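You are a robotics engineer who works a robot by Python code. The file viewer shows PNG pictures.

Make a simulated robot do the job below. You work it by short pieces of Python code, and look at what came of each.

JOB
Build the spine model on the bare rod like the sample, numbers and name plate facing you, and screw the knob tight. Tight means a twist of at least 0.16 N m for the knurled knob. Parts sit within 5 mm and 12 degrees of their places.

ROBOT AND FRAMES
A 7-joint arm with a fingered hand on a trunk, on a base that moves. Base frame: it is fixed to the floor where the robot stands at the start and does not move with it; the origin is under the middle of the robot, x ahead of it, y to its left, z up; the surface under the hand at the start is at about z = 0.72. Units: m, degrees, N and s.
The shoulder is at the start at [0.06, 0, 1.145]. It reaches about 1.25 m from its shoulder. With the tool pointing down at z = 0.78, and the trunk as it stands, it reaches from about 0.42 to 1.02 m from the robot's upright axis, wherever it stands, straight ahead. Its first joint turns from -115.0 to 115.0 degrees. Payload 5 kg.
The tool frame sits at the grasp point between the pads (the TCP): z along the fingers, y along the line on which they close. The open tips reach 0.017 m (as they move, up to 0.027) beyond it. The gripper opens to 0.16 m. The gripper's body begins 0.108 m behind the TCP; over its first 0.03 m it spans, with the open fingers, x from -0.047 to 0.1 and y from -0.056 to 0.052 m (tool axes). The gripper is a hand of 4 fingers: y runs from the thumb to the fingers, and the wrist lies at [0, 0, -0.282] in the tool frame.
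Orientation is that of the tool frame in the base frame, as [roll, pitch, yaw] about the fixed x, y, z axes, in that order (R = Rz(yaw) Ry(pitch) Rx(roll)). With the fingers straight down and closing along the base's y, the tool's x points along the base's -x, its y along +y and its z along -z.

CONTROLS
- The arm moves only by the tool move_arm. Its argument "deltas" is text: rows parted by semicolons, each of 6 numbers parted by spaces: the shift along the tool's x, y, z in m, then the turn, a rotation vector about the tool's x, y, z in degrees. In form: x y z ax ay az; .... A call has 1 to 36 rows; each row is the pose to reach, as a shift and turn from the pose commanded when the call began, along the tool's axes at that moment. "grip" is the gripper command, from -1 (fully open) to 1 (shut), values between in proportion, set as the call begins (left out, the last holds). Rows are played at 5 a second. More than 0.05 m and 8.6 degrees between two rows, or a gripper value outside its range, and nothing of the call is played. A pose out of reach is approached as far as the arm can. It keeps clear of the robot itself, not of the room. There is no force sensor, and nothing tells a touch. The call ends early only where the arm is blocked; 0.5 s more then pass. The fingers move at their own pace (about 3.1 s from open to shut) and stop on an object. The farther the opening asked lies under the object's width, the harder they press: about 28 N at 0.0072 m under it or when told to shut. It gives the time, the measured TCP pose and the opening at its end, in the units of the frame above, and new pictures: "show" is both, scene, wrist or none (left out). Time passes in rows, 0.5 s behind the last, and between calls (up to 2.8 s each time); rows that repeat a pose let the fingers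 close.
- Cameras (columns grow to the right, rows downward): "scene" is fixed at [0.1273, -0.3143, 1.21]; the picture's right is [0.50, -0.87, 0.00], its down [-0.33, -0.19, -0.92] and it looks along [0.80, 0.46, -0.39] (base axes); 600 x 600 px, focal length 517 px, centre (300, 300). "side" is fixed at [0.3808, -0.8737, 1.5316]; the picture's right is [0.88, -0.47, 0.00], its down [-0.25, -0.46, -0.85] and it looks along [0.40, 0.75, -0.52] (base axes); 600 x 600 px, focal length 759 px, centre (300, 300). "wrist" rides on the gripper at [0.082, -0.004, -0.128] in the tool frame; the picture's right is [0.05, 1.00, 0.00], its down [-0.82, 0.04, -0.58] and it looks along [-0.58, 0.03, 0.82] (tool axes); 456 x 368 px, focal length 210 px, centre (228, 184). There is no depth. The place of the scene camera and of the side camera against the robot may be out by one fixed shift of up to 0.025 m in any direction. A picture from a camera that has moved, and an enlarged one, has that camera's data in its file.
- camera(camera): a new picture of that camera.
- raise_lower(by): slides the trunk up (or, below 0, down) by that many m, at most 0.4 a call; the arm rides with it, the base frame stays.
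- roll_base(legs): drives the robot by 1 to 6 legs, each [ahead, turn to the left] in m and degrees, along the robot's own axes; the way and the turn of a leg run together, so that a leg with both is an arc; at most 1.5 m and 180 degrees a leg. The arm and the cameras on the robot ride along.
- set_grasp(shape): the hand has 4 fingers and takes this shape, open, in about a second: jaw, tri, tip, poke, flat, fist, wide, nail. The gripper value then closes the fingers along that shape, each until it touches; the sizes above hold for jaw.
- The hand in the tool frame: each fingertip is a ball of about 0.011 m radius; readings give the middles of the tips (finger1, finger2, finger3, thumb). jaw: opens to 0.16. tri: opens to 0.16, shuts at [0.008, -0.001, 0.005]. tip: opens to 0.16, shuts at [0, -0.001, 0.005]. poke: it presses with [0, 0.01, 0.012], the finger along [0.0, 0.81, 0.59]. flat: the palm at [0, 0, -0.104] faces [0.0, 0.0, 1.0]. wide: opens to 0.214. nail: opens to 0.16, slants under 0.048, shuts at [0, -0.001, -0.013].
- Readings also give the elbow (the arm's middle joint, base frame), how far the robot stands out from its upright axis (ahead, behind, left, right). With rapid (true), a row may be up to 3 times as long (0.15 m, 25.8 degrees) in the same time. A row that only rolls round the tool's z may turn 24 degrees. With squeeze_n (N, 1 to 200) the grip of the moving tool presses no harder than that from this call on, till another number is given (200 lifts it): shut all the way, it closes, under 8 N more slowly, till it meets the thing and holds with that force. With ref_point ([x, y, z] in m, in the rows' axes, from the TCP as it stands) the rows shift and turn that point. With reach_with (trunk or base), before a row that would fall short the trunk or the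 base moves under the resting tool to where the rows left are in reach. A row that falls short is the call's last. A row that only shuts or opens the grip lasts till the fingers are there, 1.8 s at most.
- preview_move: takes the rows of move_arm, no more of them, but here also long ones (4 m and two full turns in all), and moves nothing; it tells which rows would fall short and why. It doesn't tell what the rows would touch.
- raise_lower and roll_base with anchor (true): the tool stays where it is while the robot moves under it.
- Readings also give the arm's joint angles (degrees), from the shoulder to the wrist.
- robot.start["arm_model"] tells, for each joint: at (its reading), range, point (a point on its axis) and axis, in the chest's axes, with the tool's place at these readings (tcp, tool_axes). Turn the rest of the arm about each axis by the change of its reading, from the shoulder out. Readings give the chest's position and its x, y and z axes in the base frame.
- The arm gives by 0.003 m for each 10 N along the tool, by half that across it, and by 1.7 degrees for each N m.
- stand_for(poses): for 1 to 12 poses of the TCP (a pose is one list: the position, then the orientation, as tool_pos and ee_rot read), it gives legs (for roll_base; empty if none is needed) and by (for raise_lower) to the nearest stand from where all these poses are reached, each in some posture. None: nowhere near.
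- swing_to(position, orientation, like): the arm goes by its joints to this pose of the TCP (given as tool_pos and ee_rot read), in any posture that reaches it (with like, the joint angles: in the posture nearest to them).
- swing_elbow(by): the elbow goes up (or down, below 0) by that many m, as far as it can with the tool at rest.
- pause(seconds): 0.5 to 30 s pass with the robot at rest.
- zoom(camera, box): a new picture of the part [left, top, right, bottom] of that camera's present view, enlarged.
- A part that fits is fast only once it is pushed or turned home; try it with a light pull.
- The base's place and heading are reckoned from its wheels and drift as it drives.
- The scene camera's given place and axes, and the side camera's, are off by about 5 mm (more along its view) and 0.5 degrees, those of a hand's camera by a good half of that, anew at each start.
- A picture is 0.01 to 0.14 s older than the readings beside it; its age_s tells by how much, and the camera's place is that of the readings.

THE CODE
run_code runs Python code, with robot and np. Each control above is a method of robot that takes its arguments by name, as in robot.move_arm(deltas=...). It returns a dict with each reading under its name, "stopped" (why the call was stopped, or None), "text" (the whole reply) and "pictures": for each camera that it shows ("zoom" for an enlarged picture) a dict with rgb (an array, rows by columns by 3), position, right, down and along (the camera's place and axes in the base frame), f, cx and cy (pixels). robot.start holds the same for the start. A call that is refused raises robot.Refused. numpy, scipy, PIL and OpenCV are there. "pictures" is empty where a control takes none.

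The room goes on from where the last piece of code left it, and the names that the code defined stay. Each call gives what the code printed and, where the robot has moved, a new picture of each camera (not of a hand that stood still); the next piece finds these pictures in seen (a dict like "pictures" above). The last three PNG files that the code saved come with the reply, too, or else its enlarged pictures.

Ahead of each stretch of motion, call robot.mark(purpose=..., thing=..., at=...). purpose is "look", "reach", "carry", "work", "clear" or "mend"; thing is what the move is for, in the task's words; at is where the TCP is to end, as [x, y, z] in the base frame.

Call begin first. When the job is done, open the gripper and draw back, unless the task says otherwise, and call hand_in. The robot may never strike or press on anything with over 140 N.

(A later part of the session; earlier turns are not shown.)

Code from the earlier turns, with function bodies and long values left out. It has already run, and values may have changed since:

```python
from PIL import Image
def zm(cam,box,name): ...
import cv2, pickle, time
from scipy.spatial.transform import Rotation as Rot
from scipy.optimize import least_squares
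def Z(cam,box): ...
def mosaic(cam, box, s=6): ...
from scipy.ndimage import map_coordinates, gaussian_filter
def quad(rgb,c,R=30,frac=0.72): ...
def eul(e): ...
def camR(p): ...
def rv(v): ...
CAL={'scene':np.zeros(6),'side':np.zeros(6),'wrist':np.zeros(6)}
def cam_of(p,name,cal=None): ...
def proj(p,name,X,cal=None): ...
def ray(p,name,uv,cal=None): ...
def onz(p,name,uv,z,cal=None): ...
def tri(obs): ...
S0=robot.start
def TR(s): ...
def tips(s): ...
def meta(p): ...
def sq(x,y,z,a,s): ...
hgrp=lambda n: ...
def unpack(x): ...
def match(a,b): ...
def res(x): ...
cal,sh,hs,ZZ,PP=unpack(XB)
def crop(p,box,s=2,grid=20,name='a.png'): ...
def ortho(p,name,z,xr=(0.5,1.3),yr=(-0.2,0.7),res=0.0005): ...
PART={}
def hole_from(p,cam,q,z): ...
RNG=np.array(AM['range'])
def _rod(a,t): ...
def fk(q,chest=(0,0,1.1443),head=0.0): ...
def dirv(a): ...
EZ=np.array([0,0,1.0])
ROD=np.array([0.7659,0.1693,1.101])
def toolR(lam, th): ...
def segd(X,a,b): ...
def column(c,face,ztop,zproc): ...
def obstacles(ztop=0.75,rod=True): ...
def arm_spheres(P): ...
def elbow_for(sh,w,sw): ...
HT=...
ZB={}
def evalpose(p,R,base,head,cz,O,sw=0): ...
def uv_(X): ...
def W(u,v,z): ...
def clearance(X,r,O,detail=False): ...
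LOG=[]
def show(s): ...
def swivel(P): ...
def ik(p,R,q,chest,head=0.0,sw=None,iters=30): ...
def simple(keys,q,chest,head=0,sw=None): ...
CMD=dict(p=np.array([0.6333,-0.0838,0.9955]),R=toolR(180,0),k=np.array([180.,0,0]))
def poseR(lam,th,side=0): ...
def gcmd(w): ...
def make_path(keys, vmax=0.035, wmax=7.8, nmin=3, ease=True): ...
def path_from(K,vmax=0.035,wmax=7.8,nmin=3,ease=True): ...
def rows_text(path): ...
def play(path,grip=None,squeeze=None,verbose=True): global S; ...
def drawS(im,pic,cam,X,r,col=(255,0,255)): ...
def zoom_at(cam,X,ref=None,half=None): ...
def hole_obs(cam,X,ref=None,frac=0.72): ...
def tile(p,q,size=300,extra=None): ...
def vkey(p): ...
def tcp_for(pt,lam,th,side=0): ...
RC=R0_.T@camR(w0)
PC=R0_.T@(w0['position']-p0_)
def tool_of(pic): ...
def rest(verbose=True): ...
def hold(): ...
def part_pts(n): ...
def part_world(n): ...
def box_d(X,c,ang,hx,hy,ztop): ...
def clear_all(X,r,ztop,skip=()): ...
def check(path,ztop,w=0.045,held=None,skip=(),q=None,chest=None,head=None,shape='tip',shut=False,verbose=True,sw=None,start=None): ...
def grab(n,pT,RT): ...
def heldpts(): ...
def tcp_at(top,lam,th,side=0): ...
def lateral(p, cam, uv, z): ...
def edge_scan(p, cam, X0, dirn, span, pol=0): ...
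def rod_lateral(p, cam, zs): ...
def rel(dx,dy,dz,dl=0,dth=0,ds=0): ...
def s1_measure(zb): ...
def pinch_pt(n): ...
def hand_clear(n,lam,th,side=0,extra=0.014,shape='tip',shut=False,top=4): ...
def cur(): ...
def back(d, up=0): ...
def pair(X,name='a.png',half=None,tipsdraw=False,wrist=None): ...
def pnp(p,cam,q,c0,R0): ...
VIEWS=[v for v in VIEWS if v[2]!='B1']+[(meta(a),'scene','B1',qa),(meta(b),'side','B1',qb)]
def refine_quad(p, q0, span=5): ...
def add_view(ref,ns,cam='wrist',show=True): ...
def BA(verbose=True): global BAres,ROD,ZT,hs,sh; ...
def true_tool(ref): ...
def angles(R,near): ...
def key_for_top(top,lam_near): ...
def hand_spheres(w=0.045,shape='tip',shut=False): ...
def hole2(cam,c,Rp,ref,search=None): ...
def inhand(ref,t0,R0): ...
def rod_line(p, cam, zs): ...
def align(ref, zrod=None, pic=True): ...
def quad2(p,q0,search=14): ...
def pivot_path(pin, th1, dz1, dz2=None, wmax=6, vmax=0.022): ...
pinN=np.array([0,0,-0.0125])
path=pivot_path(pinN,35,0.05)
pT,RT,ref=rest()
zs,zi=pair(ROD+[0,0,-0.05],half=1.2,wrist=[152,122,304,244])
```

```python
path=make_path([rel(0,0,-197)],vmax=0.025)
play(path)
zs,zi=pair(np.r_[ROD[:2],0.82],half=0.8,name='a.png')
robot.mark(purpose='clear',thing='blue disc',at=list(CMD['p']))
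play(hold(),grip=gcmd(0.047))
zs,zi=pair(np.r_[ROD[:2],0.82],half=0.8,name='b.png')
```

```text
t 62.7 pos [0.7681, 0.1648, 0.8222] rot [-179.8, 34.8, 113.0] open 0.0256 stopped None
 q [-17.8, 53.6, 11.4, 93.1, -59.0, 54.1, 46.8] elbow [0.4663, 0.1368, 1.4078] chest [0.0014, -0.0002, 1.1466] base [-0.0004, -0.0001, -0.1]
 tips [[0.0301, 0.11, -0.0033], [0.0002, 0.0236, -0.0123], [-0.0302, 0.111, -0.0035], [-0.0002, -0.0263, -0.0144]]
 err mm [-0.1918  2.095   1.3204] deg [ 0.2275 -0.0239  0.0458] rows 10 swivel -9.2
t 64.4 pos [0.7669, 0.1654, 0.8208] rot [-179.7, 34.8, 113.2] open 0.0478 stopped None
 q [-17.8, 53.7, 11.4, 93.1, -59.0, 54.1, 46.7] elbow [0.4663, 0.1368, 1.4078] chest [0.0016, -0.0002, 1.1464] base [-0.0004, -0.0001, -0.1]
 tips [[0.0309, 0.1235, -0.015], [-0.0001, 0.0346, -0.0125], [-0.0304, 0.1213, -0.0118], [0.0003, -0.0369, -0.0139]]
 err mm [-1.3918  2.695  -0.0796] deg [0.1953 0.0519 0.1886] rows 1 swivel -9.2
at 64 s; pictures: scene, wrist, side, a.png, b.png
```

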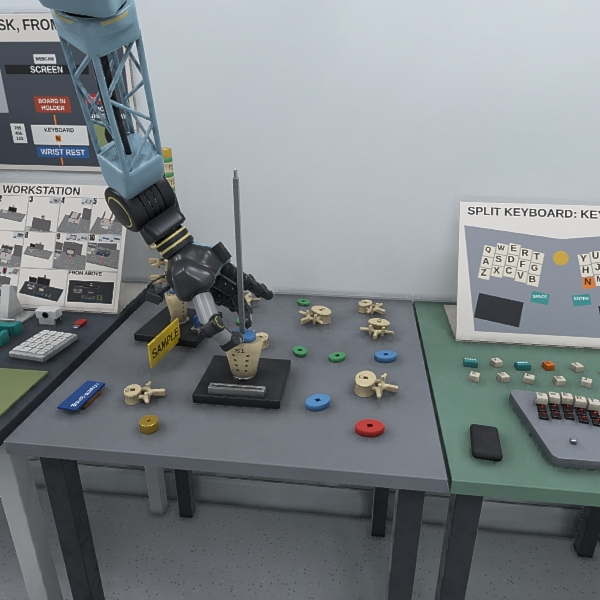

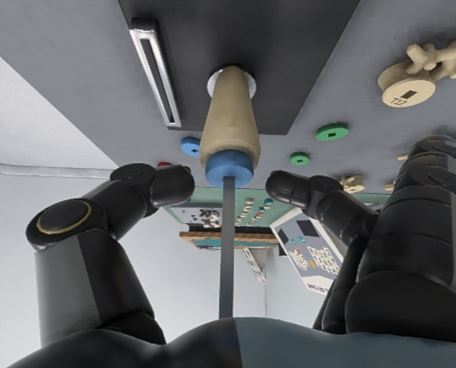

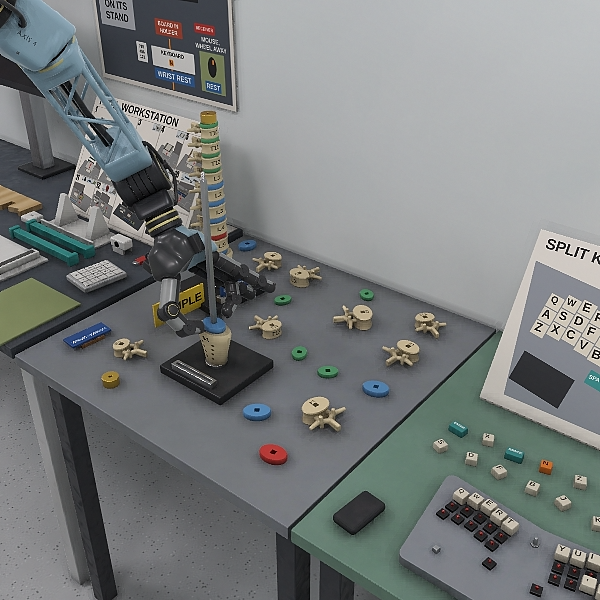

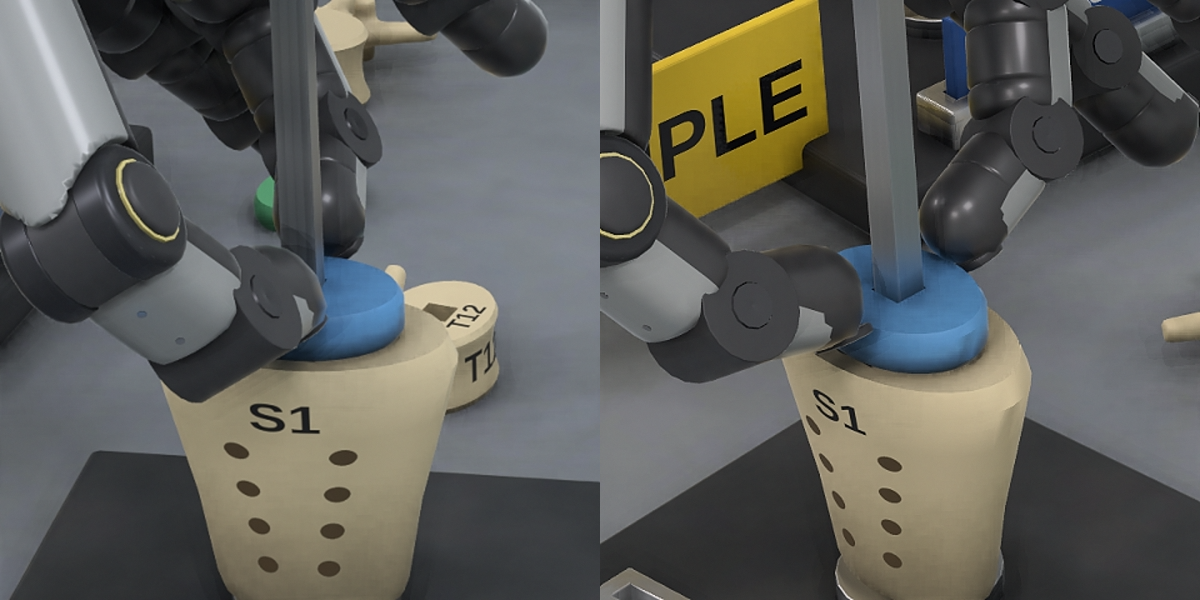

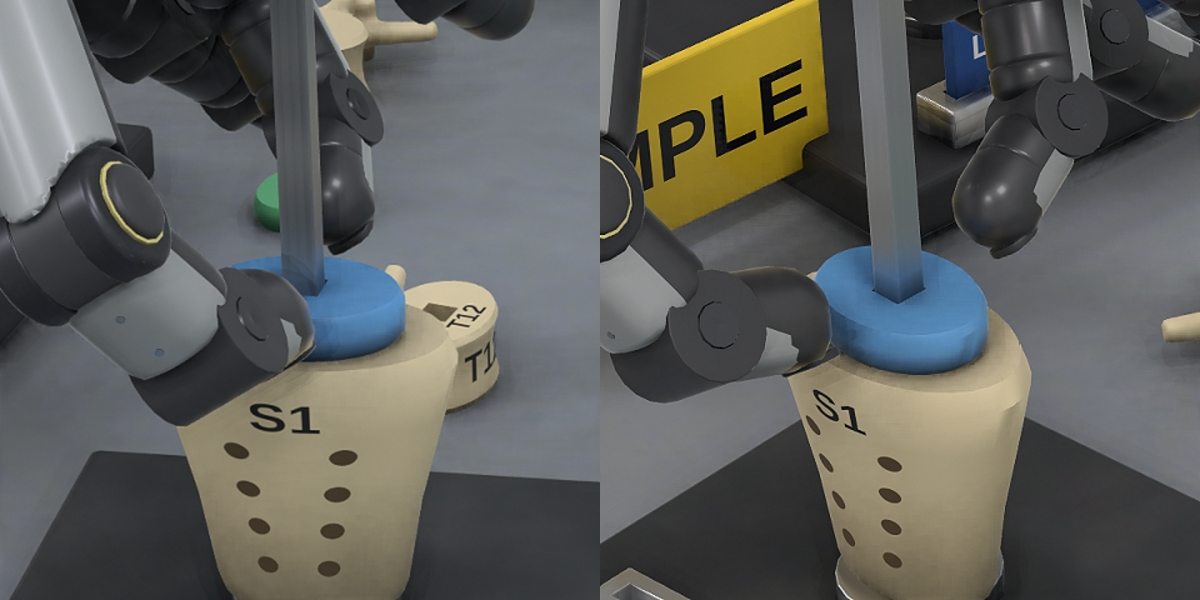

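```python
ORDER=['S1','B1','L5','R','L4','B2','L3','B3','L2','B4','L1','G1','T12','G2','T11','G3','T10','G4']
z=0.7455
for m in ORDER: ZB[m]=z; z+=HT[m]
def armeval(k,base,head,cz,ztop,sw,q0=None):
    R=poseR(*k[3:]); ch=np.r_[base,cz]
    az=np.degrees(np.arctan2(k[1]-base[1],k[0]-base[0]))-head
    q0=np.array([-az,45,0,100,0,40,np.clip(-(k[3]-head-az-95),-170,170)]) if q0 is None else q0
    q,e,P=ik(k[:3],R,q0,ch,head,sw,iters=40)
    if e>0.001: return None
    X,r=arm_spheres(P); c=clearance(X,r,obstacles(ztop)); m=np.minimum(q-RNG[:,0],RNG[:,1]-q)[:6].min()
    return c[0],m,q
picks=[('L5',159,20),('R',302,0),('L4',282,0),('L3',193,5),('L2',193,15),('B4',191,12),('L1',205,4),('T11',261,10),('G4',256,10),('G3',180,0),('T10',310,0)]
places=[('hovL',[*ROD[:2],1.13,113,0,0],0.8),('hovB',[*ROD[:2],1.14,23,0,0],0.8),('lowL',[*ROD[:2],0.86,113,35,0],0.85),('lowB',[*ROD[:2],0.84,23,32,0],0.82),('knob',[0.586,0.2235,0.735,200,0,0],1.09),('plate',[0.585,0.368,0.74,200,0,0],1.09)]
allc=[(m,tcp_for(pinch_pt(m)-[0,0,0.018*(m[0] in 'BRG')],l,t),ZB[m]) for m,l,t in picks]+[(a,np.array(b,float),c) for a,b,c in places]
print(' '*12,' '.join('%-11s'%c[0] for c in allc))
for base,head in [((0.28,0),0),((0.36,0),0),(tuple(W(0.39,-0.142,0)[:2]),23)]:
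    for cz in (1.145,1.3,1.45):
        out=[]
        for nm,k,zt in allc:
            r=armeval(k,np.array(base),head,cz,zt,0)
            out.append('%-11s'%('--' if r is None else '%d/%d/%d'%(r[0]*1000,r[1],r[2][5])))
        print('%.2f %.2f   '%(base[0],cz),' '.join(out))
```

```text
L5          R           L4          L3          L2          B4          L1          T11         G4          G3          T10         hovL        hovB        lowL        lowB        knob        plate      
0.28 1.15    72/48/16    182/11/-1   140/23/11   28/65/33    151/48/12   -46/64/35   -35/69/39   91/66/44    74/69/38    46/54/30    110/10/0    280/19/54   289/18/56   101/16/41   54/35/56    103/0/-10   181/13/3   
0.28 1.30    96/57/13    185/21/-11  147/32/1    32/71/27    172/56/5    -37/53/31   -25/60/34   88/56/39    71/59/33    45/63/23    108/19/-11  294/14/33   303/15/34   105/22/35   73/40/46    93/10/-23   182/22/-8  
0.28 1.45    102/67/12   186/36/-15  150/45/-2   32/54/26    178/68/3    -50/25/37   -28/40/35   90/33/42    73/37/36    45/65/22    108/33/-15  302/13/13   311/13/15   107/33/33   78/51/40    90/25/-26   183/35/-12 
0.36 1.15    98/36/13    185/2/-10   146/13/2    37/52/25    174/35/4    -29/65/28   -16/61/32   85/61/34    68/59/28    48/43/22    109/4/-5    280/11/54   289/10/55   101/9/39    66/24/49    100/-6/-18  181/8/-1   
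0.36 1.30    125/45/13   189/13/-22  155/21/-8   41/60/18    197/43/-5   -16/65/23   -3/69/25    80/70/28    63/68/23    48/51/15    109/14/-17  295/5/30    305/5/31    107/15/32   81/30/37    95/5/-31    184/17/-13 
0.36 1.45    132/44/15   190/28/-25  158/35/-12  43/68/16    203/57/-8   -18/49/24   0/59/24     79/59/27    62/60/22    48/65/12    110/28/-21  303/3/7     313/3/8     110/27/31   87/41/31    95/21/-34   185/31/-17 
0.41 1.15    119/27/12   189/-1/-15  149/7/-2    40/41/18    167/28/3    -9/54/21    -1/49/24    80/52/29    62/48/22    47/33/15    110/-3/-13  279/3/55    288/2/56    103/0/36    75/15/43    98/-13/-30  183/0/-8   
0.41 1.30    143/29/17   194/9/-27   159/16/-14  47/49/10    208/36/-10  6/63/15     15/57/17    74/60/22    56/57/16    48/41/7     111/7/-27   296/-2/28   305/-1/30   110/7/30    88/21/30    97/0/-42    182/11/-21 
0.41 1.45    147/22/20   195/25/-29  162/31/-18  49/62/7     211/50/-14  9/64/14     18/69/14    73/67/20    55/66/15    49/55/4     111/22/-30  304/-4/0    314/-4/2    113/19/31   94/33/23    97/16/-43   179/25/-25
at 64 s; pictures: none, as the robot has not moved
```

```python
pe=np.array([0.7659,0.1712,1.0647]); Re=eul([-179.8,-0.6,113.1]); Rc=Re@RC
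pic=dict(position=pe+Re@PC,right=Rc[:,0],down=Rc[:,1],along=Rc[:,2],f=210,cx=228,cy=184)
for z in (0.02,0.1,0.2,0.3):
    X=onz(pic,'wrist',[(118,5),(122,35),(115,65),(98,88),(65,104),(30,102)],z); print(z,X[:,:2].round(2).tolist(),np.linalg.norm(X[:,:2],axis=1).round(3))
for base,head in [((0.36,0),0),((0.39,0),0)]:
  for cz in (1.2,1.3,1.4):
    for nm,k,zt in allc[5:7]:
        print(base,cz,nm,[(sw,None if r is None else round(r[0]*1000)) for sw in (-75,-60,-45,-30,0,30,45,60,75) for r in [armeval(k,np.array(base),head,cz,zt,sw)]])
```

```text
0.02 [[0.26, 0.15], [0.3, 0.05], [0.29, -0.09], [0.23, -0.23], [0.08, -0.39], [-0.09, -0.46]] [0.303 0.302 0.303 0.327 0.402 0.472]
0.1 [[0.3, 0.15], [0.33, 0.06], [0.32, -0.07], [0.26, -0.2], [0.12, -0.35], [-0.03, -0.42]] [0.334 0.334 0.326 0.33  0.372 0.416]
0.2 [[0.34, 0.16], [0.36, 0.08], [0.36, -0.04], [0.3, -0.16], [0.18, -0.3], [0.04, -0.35]] [0.373 0.373 0.359 0.344 0.346 0.357]
0.3 [[0.38, 0.17], [0.4, 0.09], [0.39, -0.01], [0.35, -0.12], [0.23, -0.24], [0.11, -0.29]] [0.412 0.412 0.394 0.367 0.336 0.313]
(0.36, 0) 1.2 B4 [(-75, -30), (-60, -36), (-45, -43), (-30, -41), (0, -23), (30, -14), (45, -5), (60, 5), (75, 10)]
(0.36, 0) 1.2 L1 [(-75, 38), (-60, 34), (-45, 28), (-30, 17), (0, -11), (30, -35), (45, -40), (60, -49), (75, -65)]
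(0.36, 0) 1.3 B4 [(-75, -37), (-60, -41), (-45, -41), (-30, -34), (0, -16), (30, -11), (45, -6), (60, -1), (75, 4)]
(0.36, 0) 1.3 L1 [(-75, 34), (-60, 32), (-45, 28), (-30, 19), (0, -3), (30, -25), (45, -34), (60, -42), (75, -58)]
(0.36, 0) 1.4 B4 [(-75, -51), (-60, -48), (-45, -40), (-30, -31), (0, -15), (30, -13), (45, -11), (60, -10), (75, -8)]
(0.36, 0) 1.4 L1 [(-75, 29), (-60, 28), (-45, 24), (-30, 18), (0, 0), (30, -20), (45, -31), (60, -39), (75, -48)]
(0.39, 0) 1.2 B4 [(-75, -21), (-60, -27), (-45, -34), (-30, -34), (0, -17), (30, -10), (45, -2), (60, 6), (75, 11)]
(0.39, 0) 1.2 L1 [(-75, 42), (-60, 40), (-45, 34), (-30, 24), (0, -4), (30, -29), (45, -36), (60, -47), (75, -63)]
(0.39, 0) 1.3 B4 [(-75, -28), (-60, -31), (-45, -31), (-30, -26), (0, -9), (30, -6), (45, -3), (60, 2), (75, 6)]
(0.39, 0) 1.3 L1 [(-75, 40), (-60, 39), (-45, 34), (-30, 27), (0, 4), (30, -19), (45, -29), (60, -39), (75, -57)]
(0.39, 0) 1.4 B4 [(-75, -38), (-60, -37), (-45, -31), (-30, -24), (0, -7), (30, -7), (45, -6), (60, -6), (75, -5)]
(0.39, 0) 1.4 L1 [(-75, 36), (-60, 35), (-45, 32), (-30, 27), (0, 8), (30, -14), (45, -25), (60, -34), (75, -46)]
at 64 s; pictures: none, as the robot has not moved
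```

```python
robot.mark(purpose='clear',thing='blue disc',at=[0.66,0.21,1.01])
S=robot.set_grasp(shape='tip'); LOG.append(S)
k1=np.r_[CMD['p']+dirv(113)*0.045+[0,0,0.04],CMD['k']]
path=make_path([k1,[0.70,0.225,0.93,130,22],[0.655,0.2,1.01,150,14]])
b_,qs,_=check(path,0.8247,w=0.1)
play(path,grip=gcmd(0.072),squeeze=10)
robot.mark(purpose='reach',thing='vertebra L5',at=[1.078,0.178,0.74])
S=robot.raise_lower(by=0.15); LOG.append(S); show(S)
```

```text
rows 10 tight: [('hand:stack', -13, 0), ('hand:rod', 14, 0), ('hand:stand', 58, 0), ('hand:T12', 66, 0), ('hand:table', 87, 0), ('hand:sample', 88, 3), ('hand:sign', 88, 0)]
  q end [  6.  27.  37. 114. -42.  44.  -3.] sw -16 limit margin [ 92.  45. 110.  33. 105.  57. 125.] min|j6| 44.0 max step [ 5.  5.  4.  5.  3.  4. 10.]
t 67.8 pos [0.6549, 0.2027, 1.01] rot [179.8, 14.2, 150.0] open 0.0723 stopped None
 q [5.7, 27.2, 36.4, 113.5, -41.9, 43.6, -2.6] elbow [0.3185, -0.0036, 1.5722] chest [-0.0005, -0.0003, 1.1439] base [-0.0004, -0.0001, -0.1]
 tips [[0.0302, 0.1248, -0.0161], [-0.0002, 0.046, 0.0066], [-0.0302, 0.1257, -0.0157], [0.0003, -0.0483, 0.0042]]
 err mm [-0.1  2.7  0. ] deg [ 0.068  -0.2702  0.0487] rows 10 swivel -16.2
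t 70.2 pos [0.654, 0.2017, 1.1594] rot [179.8, 14.1, 149.9] open 0.072 stopped None
 q [5.9, 27.2, 36.7, 113.4, -41.9, 43.9, -2.6] elbow [0.3199, -0.0009, 1.7219] chest [0.0006, 0.0001, 1.294] base [-0.0004, -0.0001, -0.1]
 tips [[0.0293, 0.1251, -0.0151], [-0.0002, 0.046, 0.0066], [-0.0302, 0.1257, -0.0157], [0.0003, -0.0483, 0.0042]]
at 70 s; pictures: scene, wrist, side
```

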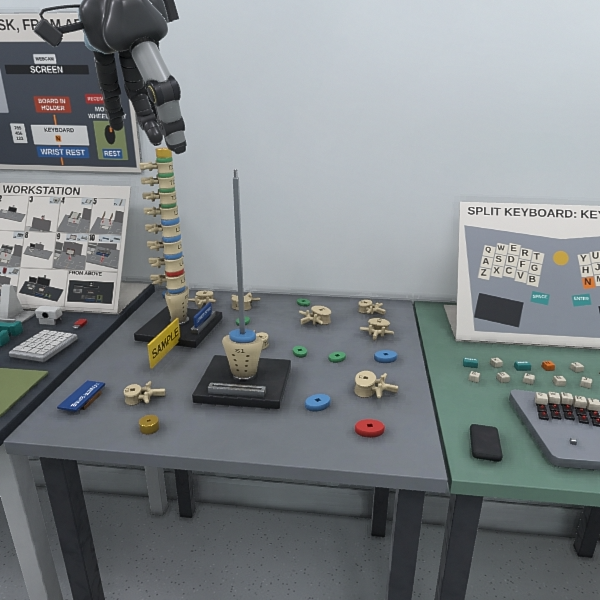

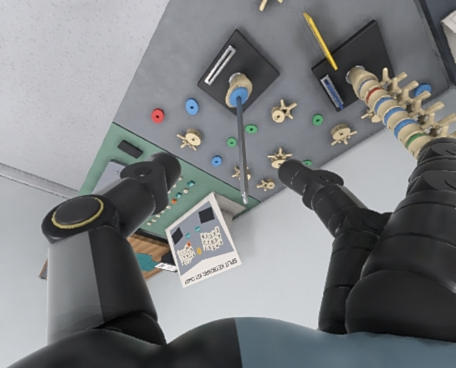

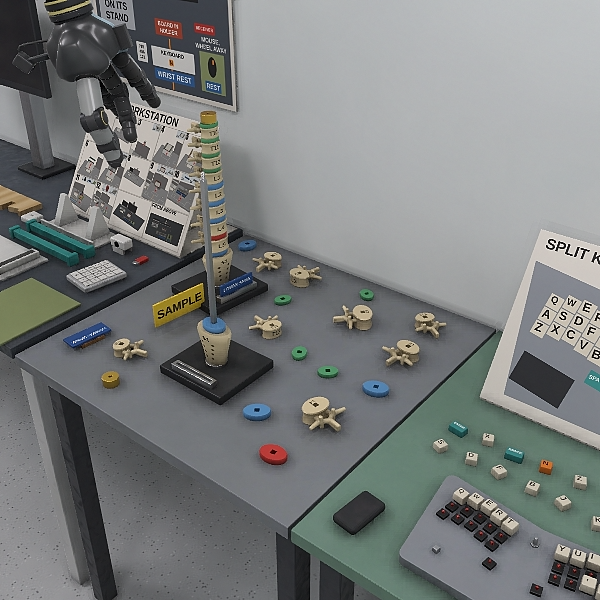

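```python
def add_view(ref,ns,cam='wrist',show=True,store=None,search=None):
    T=[]; store=VIEWS if store is None else store
    for m in ns:
        Rp=rv(np.radians([0,0,PART[m]['a']])); p,q=hole2(cam,PART[m]['c'],Rp,ref,search)
        pred=proj(p,cam,PART[m]['c']+sq(0,0,0,0,hs)@Rp.T); shape_err=np.abs((pred-pred.mean(0))-(q-q.mean(0))).max()
        ok=shape_err<max(1.5,0.035*np.ptp(q,axis=0).max())
        print(m,'shift px',(q.mean(0)-pred.mean(0)).round(1),'shape %.1f'%shape_err,ok,end=' | ')
        if ok: store.append((meta(p),cam,m,q))
        T.append(tile(p,q,200,pred))
    print()
    if show: Image.fromarray(np.hstack(T)).save('t.png')
CMD['p']=CMD['p']+[0,0,0.15]
pT,RT,ref=rest()
add_view(ref,['R','B2','L4','T12','G1','G3','L3','B3'],search=14); BA()
S=robot.roll_base(legs=[[0.36,0]]); LOG.append({k:v for k,v in S.items() if k!='pictures'}); print(S['text']); print(meta(S['pictures']['scene']))
```

```text
rest err mm [-1.8535  1.7762 -1.2498] deg [-0.1714 -0.1038 -0.0102]
R shift px [0.2 0.6] shape 0.6 True | B2 shift px [0.4 0.3] shape 0.3 True | L4 shift px [0.4 0.5] shape 0.4 True | T12 shift px [ 1.  -0.2] shape 0.5 True | G1 shift px [0.8 0. ] shape 0.3 True | G3 shift px [ 1.  -0.4] shape 0.3 True | L3 shift px [ 1.1 -0.5] shape 0.3 True | B3 shift px [0.5 0.5] shape 0.4 True | 
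rms 0.41 hs 0.00877 ZT 0.7195 wrist cal [-2.2075 -1.6057 -0.4107 -3.364   5.9658  6.313 ] sd [0.53   0.7727 0.7378 1.0068 1.8144 1.5641] rod [0.7646 0.1689 1.1016]
time: 72.5
tool_pos: [1.0089, 0.2068, 1.1592]
ee_rot: [179.9, 14.1, 150.1]
opening: 0.072
shape: tip
fingertips: [[0.0293, 0.1251, -0.0151], [-0.0002, 0.046, 0.0066], [-0.0302, 0.1257, -0.0157], [0.0003, -0.0483, 0.0042]]
joint angles: [5.9, 27.2, 36.8, 113.4, -41.8, 43.9, -2.6]
elbow: [0.678, 0.0038, 1.7191]
trunk travel left (down, up): [-0.648, 0.342]
robot x, y, heading: [0.356, 0.0026, 0.2]
stands out: [0.755, 0.31, 0.35, 0.35]
chest position: [0.3561, 0.0026, 1.293]
chest axes: [[1.0, 0.0044, 0.0006], [-0.0044, 1.0, -0.0001], [-0.0006, 0.0001, 1.0]]
{'position': array([ 0.1273, -0.3143,  1.21  ]), 'right': array([ 0.4991, -0.8666,  0.    ]), 'down': array([-0.3345, -0.1927, -0.9225]), 'along': array([ 0.7994,  0.4604, -0.386 ]), 'f': 516.6, 'cx': 300.0, 'cy': 300.0, 'age_s': 0.124}
at 73 s; pictures: scene, wrist, side, t.png
```

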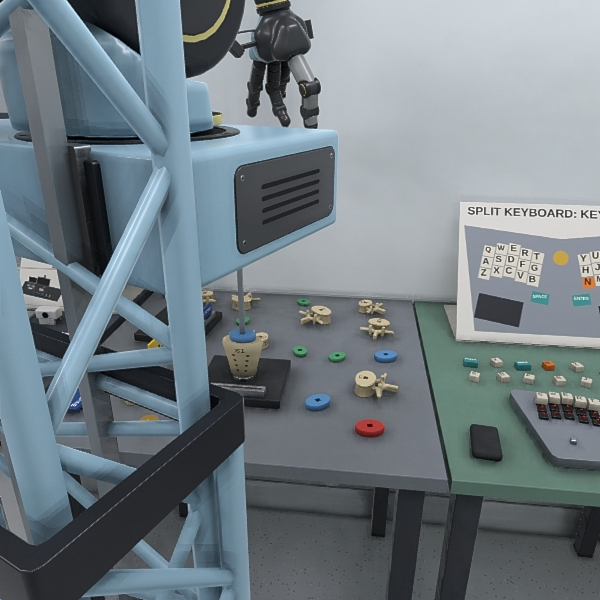

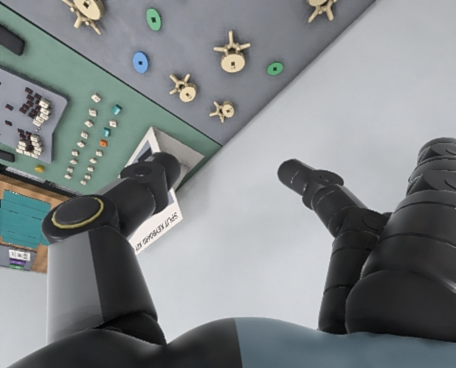

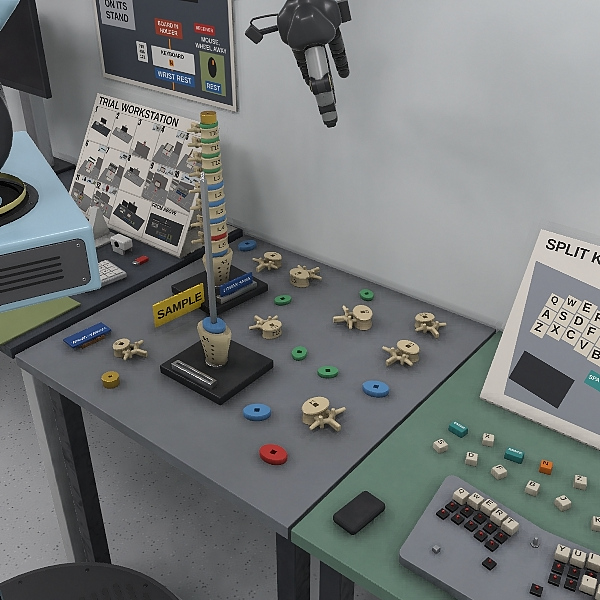

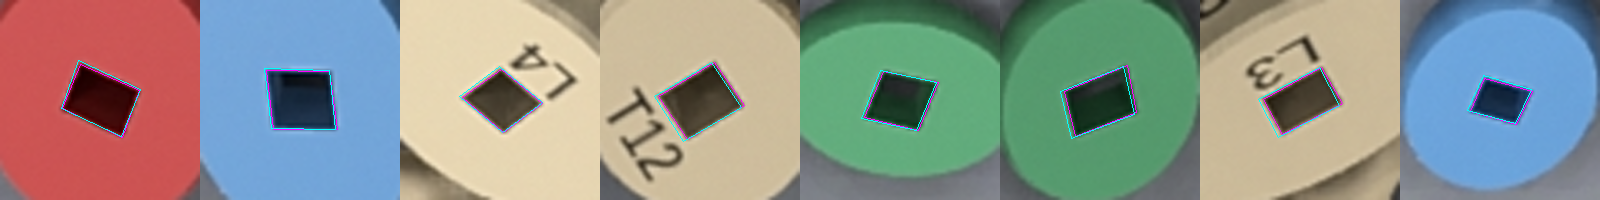

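```python
ODO=dict(t=np.zeros(3),psi=0.0,c=np.array([0.356,0.0026,0]))
def oR(): return rv([0,0,np.radians(ODO['psi'])])
def oP(p): return ODO['c']+ODO['t']+oR()@(np.array(p,float)-ODO['c'])
def fixpic(p):
    q=dict(p); q['raw']={k:np.array(p[k]) for k in ('position','right','down','along')} if 'raw' not in p else p['raw']
    q['position']=oP(q['raw']['position'])
    for k in ('right','down','along'): q[k]=oR()@q['raw'][k]
    return q
def Z(cam,box):
    p=robot.zoom(camera=cam,box=[int(b) for b in box])['pictures']['zoom']
    return fixpic(p) if cam=='wrist' else p
def TR(s): return oP(s['tool_pos']),oR()@eul(s['ee_rot'])
def rest(verbose=True):
    ref=fixpic(robot.camera(camera='wrist')['pictures']['wrist']); p,R=tool_of(ref)
    if verbose: print('rest err mm',((p-CMD['p'])*1000).round(1),'deg',Rot.from_matrix(R@CMD['R'].T).as_rotvec(degrees=True).round(2))
    return p,R,ref
pT,RT,ref=rest(False)
OV=[]; add_view(ref,['L5','G4','T11','L2','B3','G2','L3'],store=OV,search=45)
def fit_odo(OV,verbose=True):
    vk=sorted({tuple(v[0]['raw']['position']) for v in OV})
    def f(x):
        ODO['t']=np.r_[x[:2],x[3]]; ODO['psi']=np.degrees(x[2]); r=[]
        for p,c,m,q in OV:
            j=vk.index(tuple(p['raw']['position'])); uv=proj(fixpic(p),c,sq(*PART[m]['c'],np.radians(PART[m]['a']),hs),{'wrist':CAL['wrist']+x[4+6*j:10+6*j]}); r.append((uv-match(uv,q)).ravel()/0.8)
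        r.append((x[4:].reshape(-1,6)/np.r_[[0.0007]*3,[np.radians(0.1)]*3]).ravel()); r.append(x[:4]/[0.02,0.02,0.03,0.0005])
        return np.concatenate(r)
    s=least_squares(f,np.r_[ODO['t'][:2],np.radians(ODO['psi']),ODO['t'][2],np.zeros(6*len(vk))],x_scale=0.001); f(s.x)
    if verbose: print('odo',ODO['t']*1000,round(ODO['psi'],3),'rms',np.sqrt(np.mean(s.fun**2)).round(2),'sd',(np.sqrt(np.diag(np.linalg.inv(s.jac.T@s.jac)))[:4]*1000).round(2))
fit_odo(OV)
```

```text
L5 shift px [ 9.7 -0.3] shape 0.2 True | G4 shift px [ 9.9 -0.4] shape 0.2 True | T11 shift px [8.5 0.5] shape 0.3 True | L2 shift px [8.6 0.5] shape 0.3 True | B3 shift px [8.9 0.5] shape 0.3 True | G2 shift px [10.   0.1] shape 0.3 True | L3 shift px [    51.3 -79212.2] shape 242172.6 False | Traceback (most recent call last):
  File "code68", line 18, in <module>
    OV=[]; add_view(ref,['L5','G4','T11','L2','B3','G2','L3'],store=OV,search=45)
           ~~~~~~~~^^^^^^^^^^^^^^^^^^^^^^^^^^^^^^^^^^^^^^^^^^^^^^^^^^^^^^^^^^^^^^
  File "code67", line 9, in add_view
    T.append(tile(p,q,200,pred))
             ~~~~^^^^^^^^^^^^^^
  File "code26", line 19, in tile
    c=q.mean(0); Rr=max(30,int(np.abs(q-c).max()*1.6)); src=cv2.copyMakeBorder(p['rgb'],Rr,Rr,Rr,Rr,cv2.BORDER_REPLICATE); ci=c.astype(int)
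                                                            ~~~~~~~~~~~~~~~~~~^^^^^^^^^^^^^^^^^^^^^^^^^^^^^^^^^^^^^^^^^^^
cv2.error: OpenCV(4.12.0) /io/opencv/modules/core/src/alloc.cpp:73: error: (-4:Insufficient memory) Failed to allocate 1803968101692 bytes in function 'OutOfMemoryError'
at 73 s; pictures: 304_zoom.png, 305_zoom.png, 306_zoom.png
```

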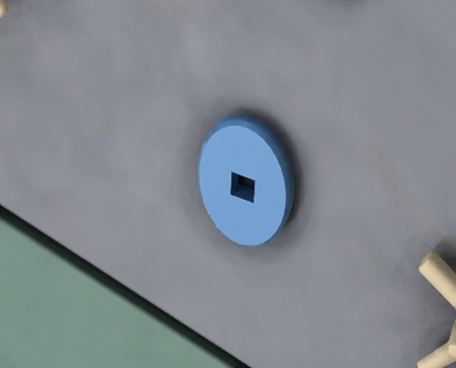

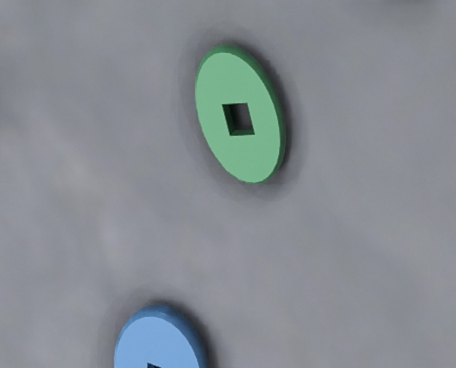

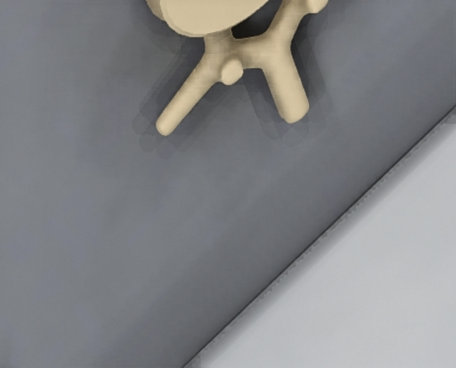

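```python
def tile(p,q,size=300,extra=None):
    if not np.isfinite(q).all() or np.abs(q).max()>3000: return np.zeros((size,size,3),np.uint8)
    c=q.mean(0); Rr=min(200,max(30,int(np.abs(q-c).max()*1.6))); k=size/(2*Rr)
    im=cv2.warpAffine(p['rgb'],np.array([[k,0,size/2-k*c[0]+0.5*k-0.5],[0,k,size/2-k*c[1]+0.5*k-0.5]]),(size,size),flags=cv2.INTER_CUBIC)
    cv2.polylines(im,[np.round((q-c)*k+size/2-0.5).astype(np.int32)],True,(255,0,255),1)
    if extra is not None: cv2.polylines(im,[np.round((extra-c)*k+size/2-0.5).astype(np.int32)],True,(0,255,255),1)
    return im
def fit_odo(OV,verbose=True):
    vk=sorted({tuple(v[0]['raw']['position']) for v in OV})
    def f(x):
        ODO['t']=np.r_[x[:2],x[3]]; ODO['psi']=np.degrees(x[2]); r=[]
        for p,c,m,q in OV:
            j=vk.index(tuple(p['raw']['position'])); uv=proj(fixpic(p),c,sq(*PART[m]['c'],np.radians(PART[m]['a']),hs),{'wrist':CAL['wrist']+x[4+6*j:10+6*j]}); r.append((uv-match(uv,q)).ravel()/0.8)
        r.append((x[4:].reshape(-1,6)/np.r_[[0.0007]*3,[np.radians(0.1)]*3]).ravel()); r.append(x[:4]/[0.02,0.02,0.03,0.0005])
        return np.concatenate(r)
    s=least_squares(f,np.r_[ODO['t'][:2],np.radians(ODO['psi']),ODO['t'][2],np.zeros(6*len(vk))],x_scale=0.001); f(s.x)
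    if verbose: print('odo',ODO['t']*1000,round(ODO['psi'],3),'rms',np.sqrt(np.mean(s.fun**2)).round(2),'sd',(np.sqrt(np.diag(np.linalg.inv(s.jac.T@s.jac)))[:4]*1000).round(2))
fit_odo(OV)
def resync():
    pT,RT,ref=rest(False); p2,R2=TR(S); R=Rot.from_matrix([RT,R2]).mean().as_matrix()
    k=angles(R,CMD['k'][0]); CMD.update(p=(pT+p2)/2,R=poseR(*k),k=k); print('CMD',CMD['p'],k)
resync()
def chest_now(): return oP(S['chest position']),S['robot x, y, heading'][2]+ODO['psi']
def column(c,face,ztop,zproc):
    f=dirv(face); s=dirv(face+90); b=np.r_[c[:2],0]
    L=[(b+EZ*0.74,b+EZ*(ztop-0.018),0.026)]
    if zproc>0.84:
        for o,r in [(-f*0.05,0.014),(-f*0.027+s*0.03,0.012),(-f*0.027-s*0.03,0.012)]: L.append((b+o+EZ*0.83,b+o+EZ*max(zproc-0.016,0.831),r))
    return L
_check=check
def check(path,ztop,**kw):
    ch,hd=chest_now(); kw.setdefault('chest',ch); kw.setdefault('head',hd)
    return _check(path,ztop,**kw)
def pinch_pt(n,th=0):
    c=PART[n]['c']; return np.r_[c[:2],0.72+max(HT[n]/2,0.0157+0.0016*th/30)]
n='L5'; lam=PART[n]['a']+180; th=31
kp=tcp_for(pinch_pt(n,th),lam,th,-2.5); kh=kp+[0,0,0.032,0,0,0]
path=make_path([np.r_[kh[:3]+[-0.012,0.004,0.12],lam,th-3,-2],kh])
b_,qs,_=check(path,0.8247,w=0.072,skip=(n,))
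K=np.array([kp,kp+[0,0,0.1,-5,0,0],[0.98,0.16,1.08,110,31,-2.5],[0.80,0.165,1.155,35,31,-2.5],[*ROD[:2],1.125,23,31,-2.5],[*ROD[:2],0.845,23,31,-2.5]])
check(path_from(K),0.8247,w=0.052,skip=(n,),q=check(np.array([kp]),0.82,q=qs[-1],start=kh,verbose=False)[1][-1],start=kp,shut=True);
```

```text
odo [-1.1355 -2.6065 -0.2094] -0.076 rms 0.25 sd [1.11 1.61 1.86 0.43]
CMD [1.0077 0.2035 1.1595] [150.0896  14.1497  -0.0536]
rows 14 tight: [('hand:table', 35, 13), ('hand:wall', 40, 13), ('hand:L3', 42, 13), ('hand:G4', 47, 13), ('hand:L2', 54, 13), ('hand:T12', 79, 13), ('hand:T11', 83, 13)]
  q end [ -11.   66.   13.  109. -127.   35.   70.] sw -14 limit margin [ 98.  45. 110.  29.  37.  71. 102.] min|j6| 24.0 max step [ 4.  4.  5.  2. 10.  4. 10.]
rows 32 tight: [('hand:rod', 6, 27), ('hand:table', 7, 0), ('hand:stack', 12, 31), ('hand:G4', 29, 0), ('hand:wall', 44, 3), ('hand:L3', 46, 0), ('hand:L2', 47, 0)]
  q end [-17.  56.  10. 118. -15.  39. 107.] sw -9 limit margin [ 95.  42. 126.  24.  35.  44.  65.] min|j6| 33.0 max step [1. 4. 2. 3. 8. 4. 5.]
at 73 s; pictures: none, as the robot has not moved
```

```python
def play(path,grip=None,squeeze=None,verbose=True,tol=0.005):
    global S
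    nch=int(np.ceil(len(path)/36))
    for ch in np.array_split(np.array(path),nch):
        kw={}
        if grip is not None: kw['grip']=grip
        if squeeze is not None: kw['squeeze_n']=squeeze
        S=robot.move_arm(deltas=rows_text(ch),**kw); LOG.append({k:v for k,v in S.items() if k!='pictures'})
        CMD.update(p=ch[-1][:3].copy(),R=poseR(*ch[-1][3:]),k=ch[-1][3:].copy())
        p,R=TR(S); ep=p-CMD['p']; er=Rot.from_matrix(R@CMD['R'].T).as_rotvec(degrees=True)
        if S['stopped'] or np.linalg.norm(ep)>tol or np.linalg.norm(er)>2:
            print('!!',ep,er,S['text']); raise RuntimeError('move fell short')
    if verbose:
        print('t',S['time'],'rows',len(path),'open',S['opening'],'err',(ep*1000).round(1),er.round(1),'q',S['joint angles'],'sw',round(swivel(fk(S['joint angles'])[2])),'chest z',S['chest position'][2])
    return True
def pair(X,name='a.png',half=None,tipsdraw=False,wrist=None,cams=('scene','side')):
    zz=[zoom_at(c,X,S0['pictures'][c],half) for c in cams]; ims=[z_['rgb'].copy() for z_ in zz]
    if tipsdraw:
        for im,z_,cam in zip(ims,zz,cams): drawS(im,z_,cam,pT+np.array(S['fingertips'])@RT.T,[0.011,0.011,0.011,0.013])
    if wrist is not None: ims.append(cv2.resize(Z('wrist',wrist)['rgb'],(743,600),interpolation=cv2.INTER_CUBIC))
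    Image.fromarray(np.hstack(ims)).save(name); return zz
def look_part(n,ref):
    # where the part's hole is, seen from the hand; returns the shift of the hand that centres it
    pT,RT=tool_of(ref); Rp=rv(np.radians([0,0,PART[n]['a']])); pw,qw=hole2('wrist',PART[n]['c'],Rp,ref)
    c,a_=hole_from(pw,'wrist',qw,PART[n]['c'][2]); c2,_,e=pnp(pw,'wrist',qw,c,Rp)
    tz=(pT[2]+TR(S)[0][2]+CMD['p'][2])/3   # best guess of the hand's height
    c,a_=hole_from(pw,'wrist',qw,PART[n]['c'][2]+pT[2]-tz)
    d=((c-pT)-(PART[n]['c']-CMD['p']))*[1,1,0]
    print('look',n,'shift mm',(d*1000).round(1),'yaw diff %.1f'%((a_-PART[n]['a']+45)%90-45),'pnp z %.1f'%((c2[2]-pT[2]-PART[n]['c'][2]+CMD['p'][2])*1000),'fit %.2f'%e)
    if e<0.6: OV.append((meta(pw),'wrist',n,qw))
    return d if e<0.8 else d*0
play(path,grip=gcmd(0.070))
pT,RT,ref=rest(); d=look_part(n,ref)
pair(PART[n]['c']+[0,0,0.01],tipsdraw=True,wrist=[152,92,304,214]);
```

```text
t 75.8 rows 14 open 0.0699 err [ 1.5  0.9 -1.6] [ 0.2  0.2 -0.2] q [-10.7, 66.1, 13.9, 108.5, -127.0, 35.2, 69.7] sw -14 chest z 1.2928
rest err mm [0.4 1.3 0.1] deg [-0.01  0.18 -0.22]
look L5 shift mm [ 0.2 -1.4  0. ] yaw diff 0.1 pnp z 1.2 fit 0.09
at 76 s; pictures: scene, wrist, side, a.png
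```

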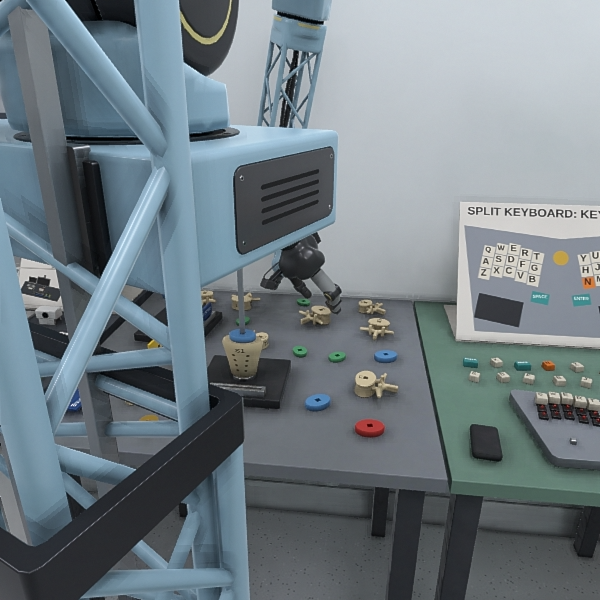

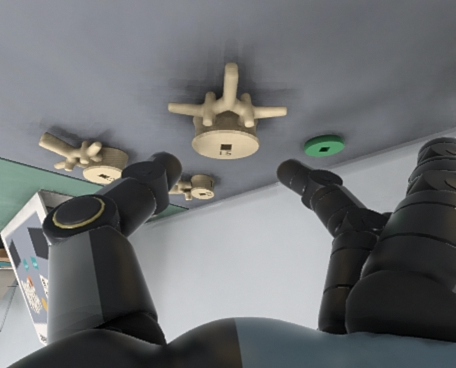

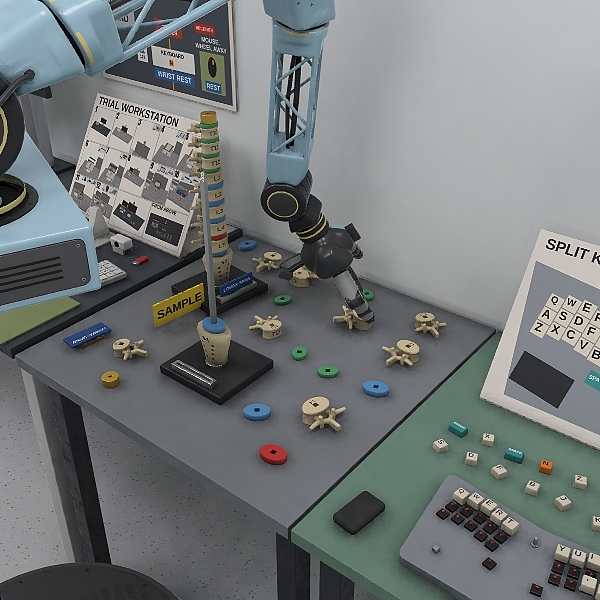

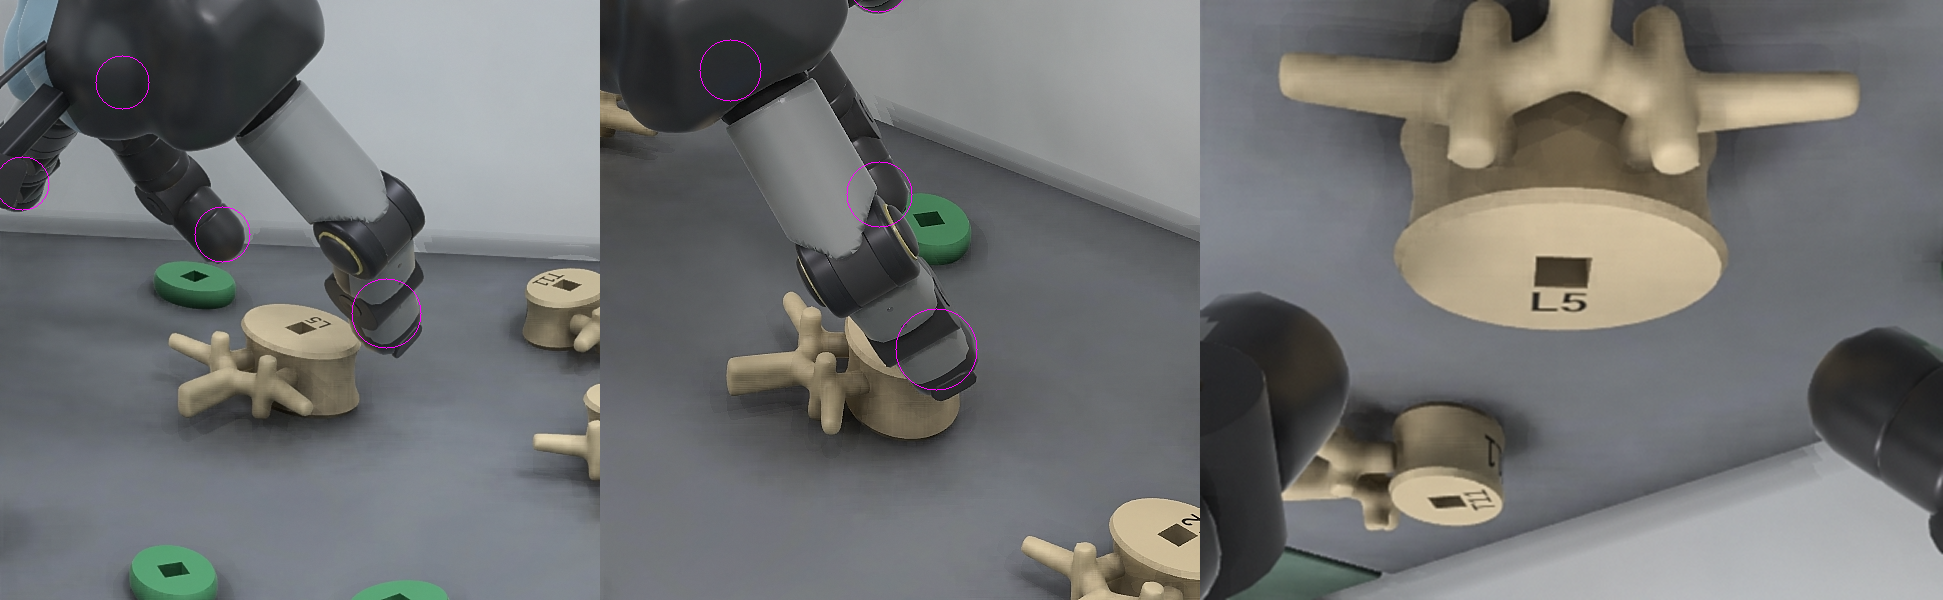

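```python
kp2=kp+np.r_[d,0,0,0]
play(make_path([kp2],vmax=0.014))
play(hold(),grip=1,squeeze=10)
pT,RT,ref=rest(); print(S['fingertips'])
HELD=grab(n,CMD['p']-d,CMD['R']); print(HELD['t']*1000)
t,R,pw,qw=inhand(ref,HELD['t'],HELD['R'])
pair(PART[n]['c'],half=0.9,wrist=[152,112,304,234]);
```

```text
t 77.1 rows 5 open 0.0698 err [0.6 0.4 0.5] [ 0.   0.1 -0.2] q [-10.3, 69.6, 14.1, 106.4, -129.2, 36.4, 70.9] sw -15 chest z 1.2928
t 78.8 rows 1 open 0.0492 err [0.5 0.3 0.1] [ 0.1  0.2 -0.2] q [-10.3, 69.6, 14.1, 106.4, -129.3, 36.3, 70.9] sw -15 chest z 1.2927
rest err mm [-0.5  1.1  1.2] deg [ 0.02  0.12 -0.19]
[[0.0295, 0.1151, -0.0071], [0.0001, 0.0345, 0.0066], [-0.0299, 0.1151, -0.008], [0.0002, -0.0384, 0.0041]]
[-4.7148 -0.1577 -2.8393]
in hand t mm [-3.59  0.54 -4.43] px [10.  -1.1] turned by [ 0.2 -0.5  0.3] fit 0.16
at 79 s; pictures: scene, wrist, side, a.png
```

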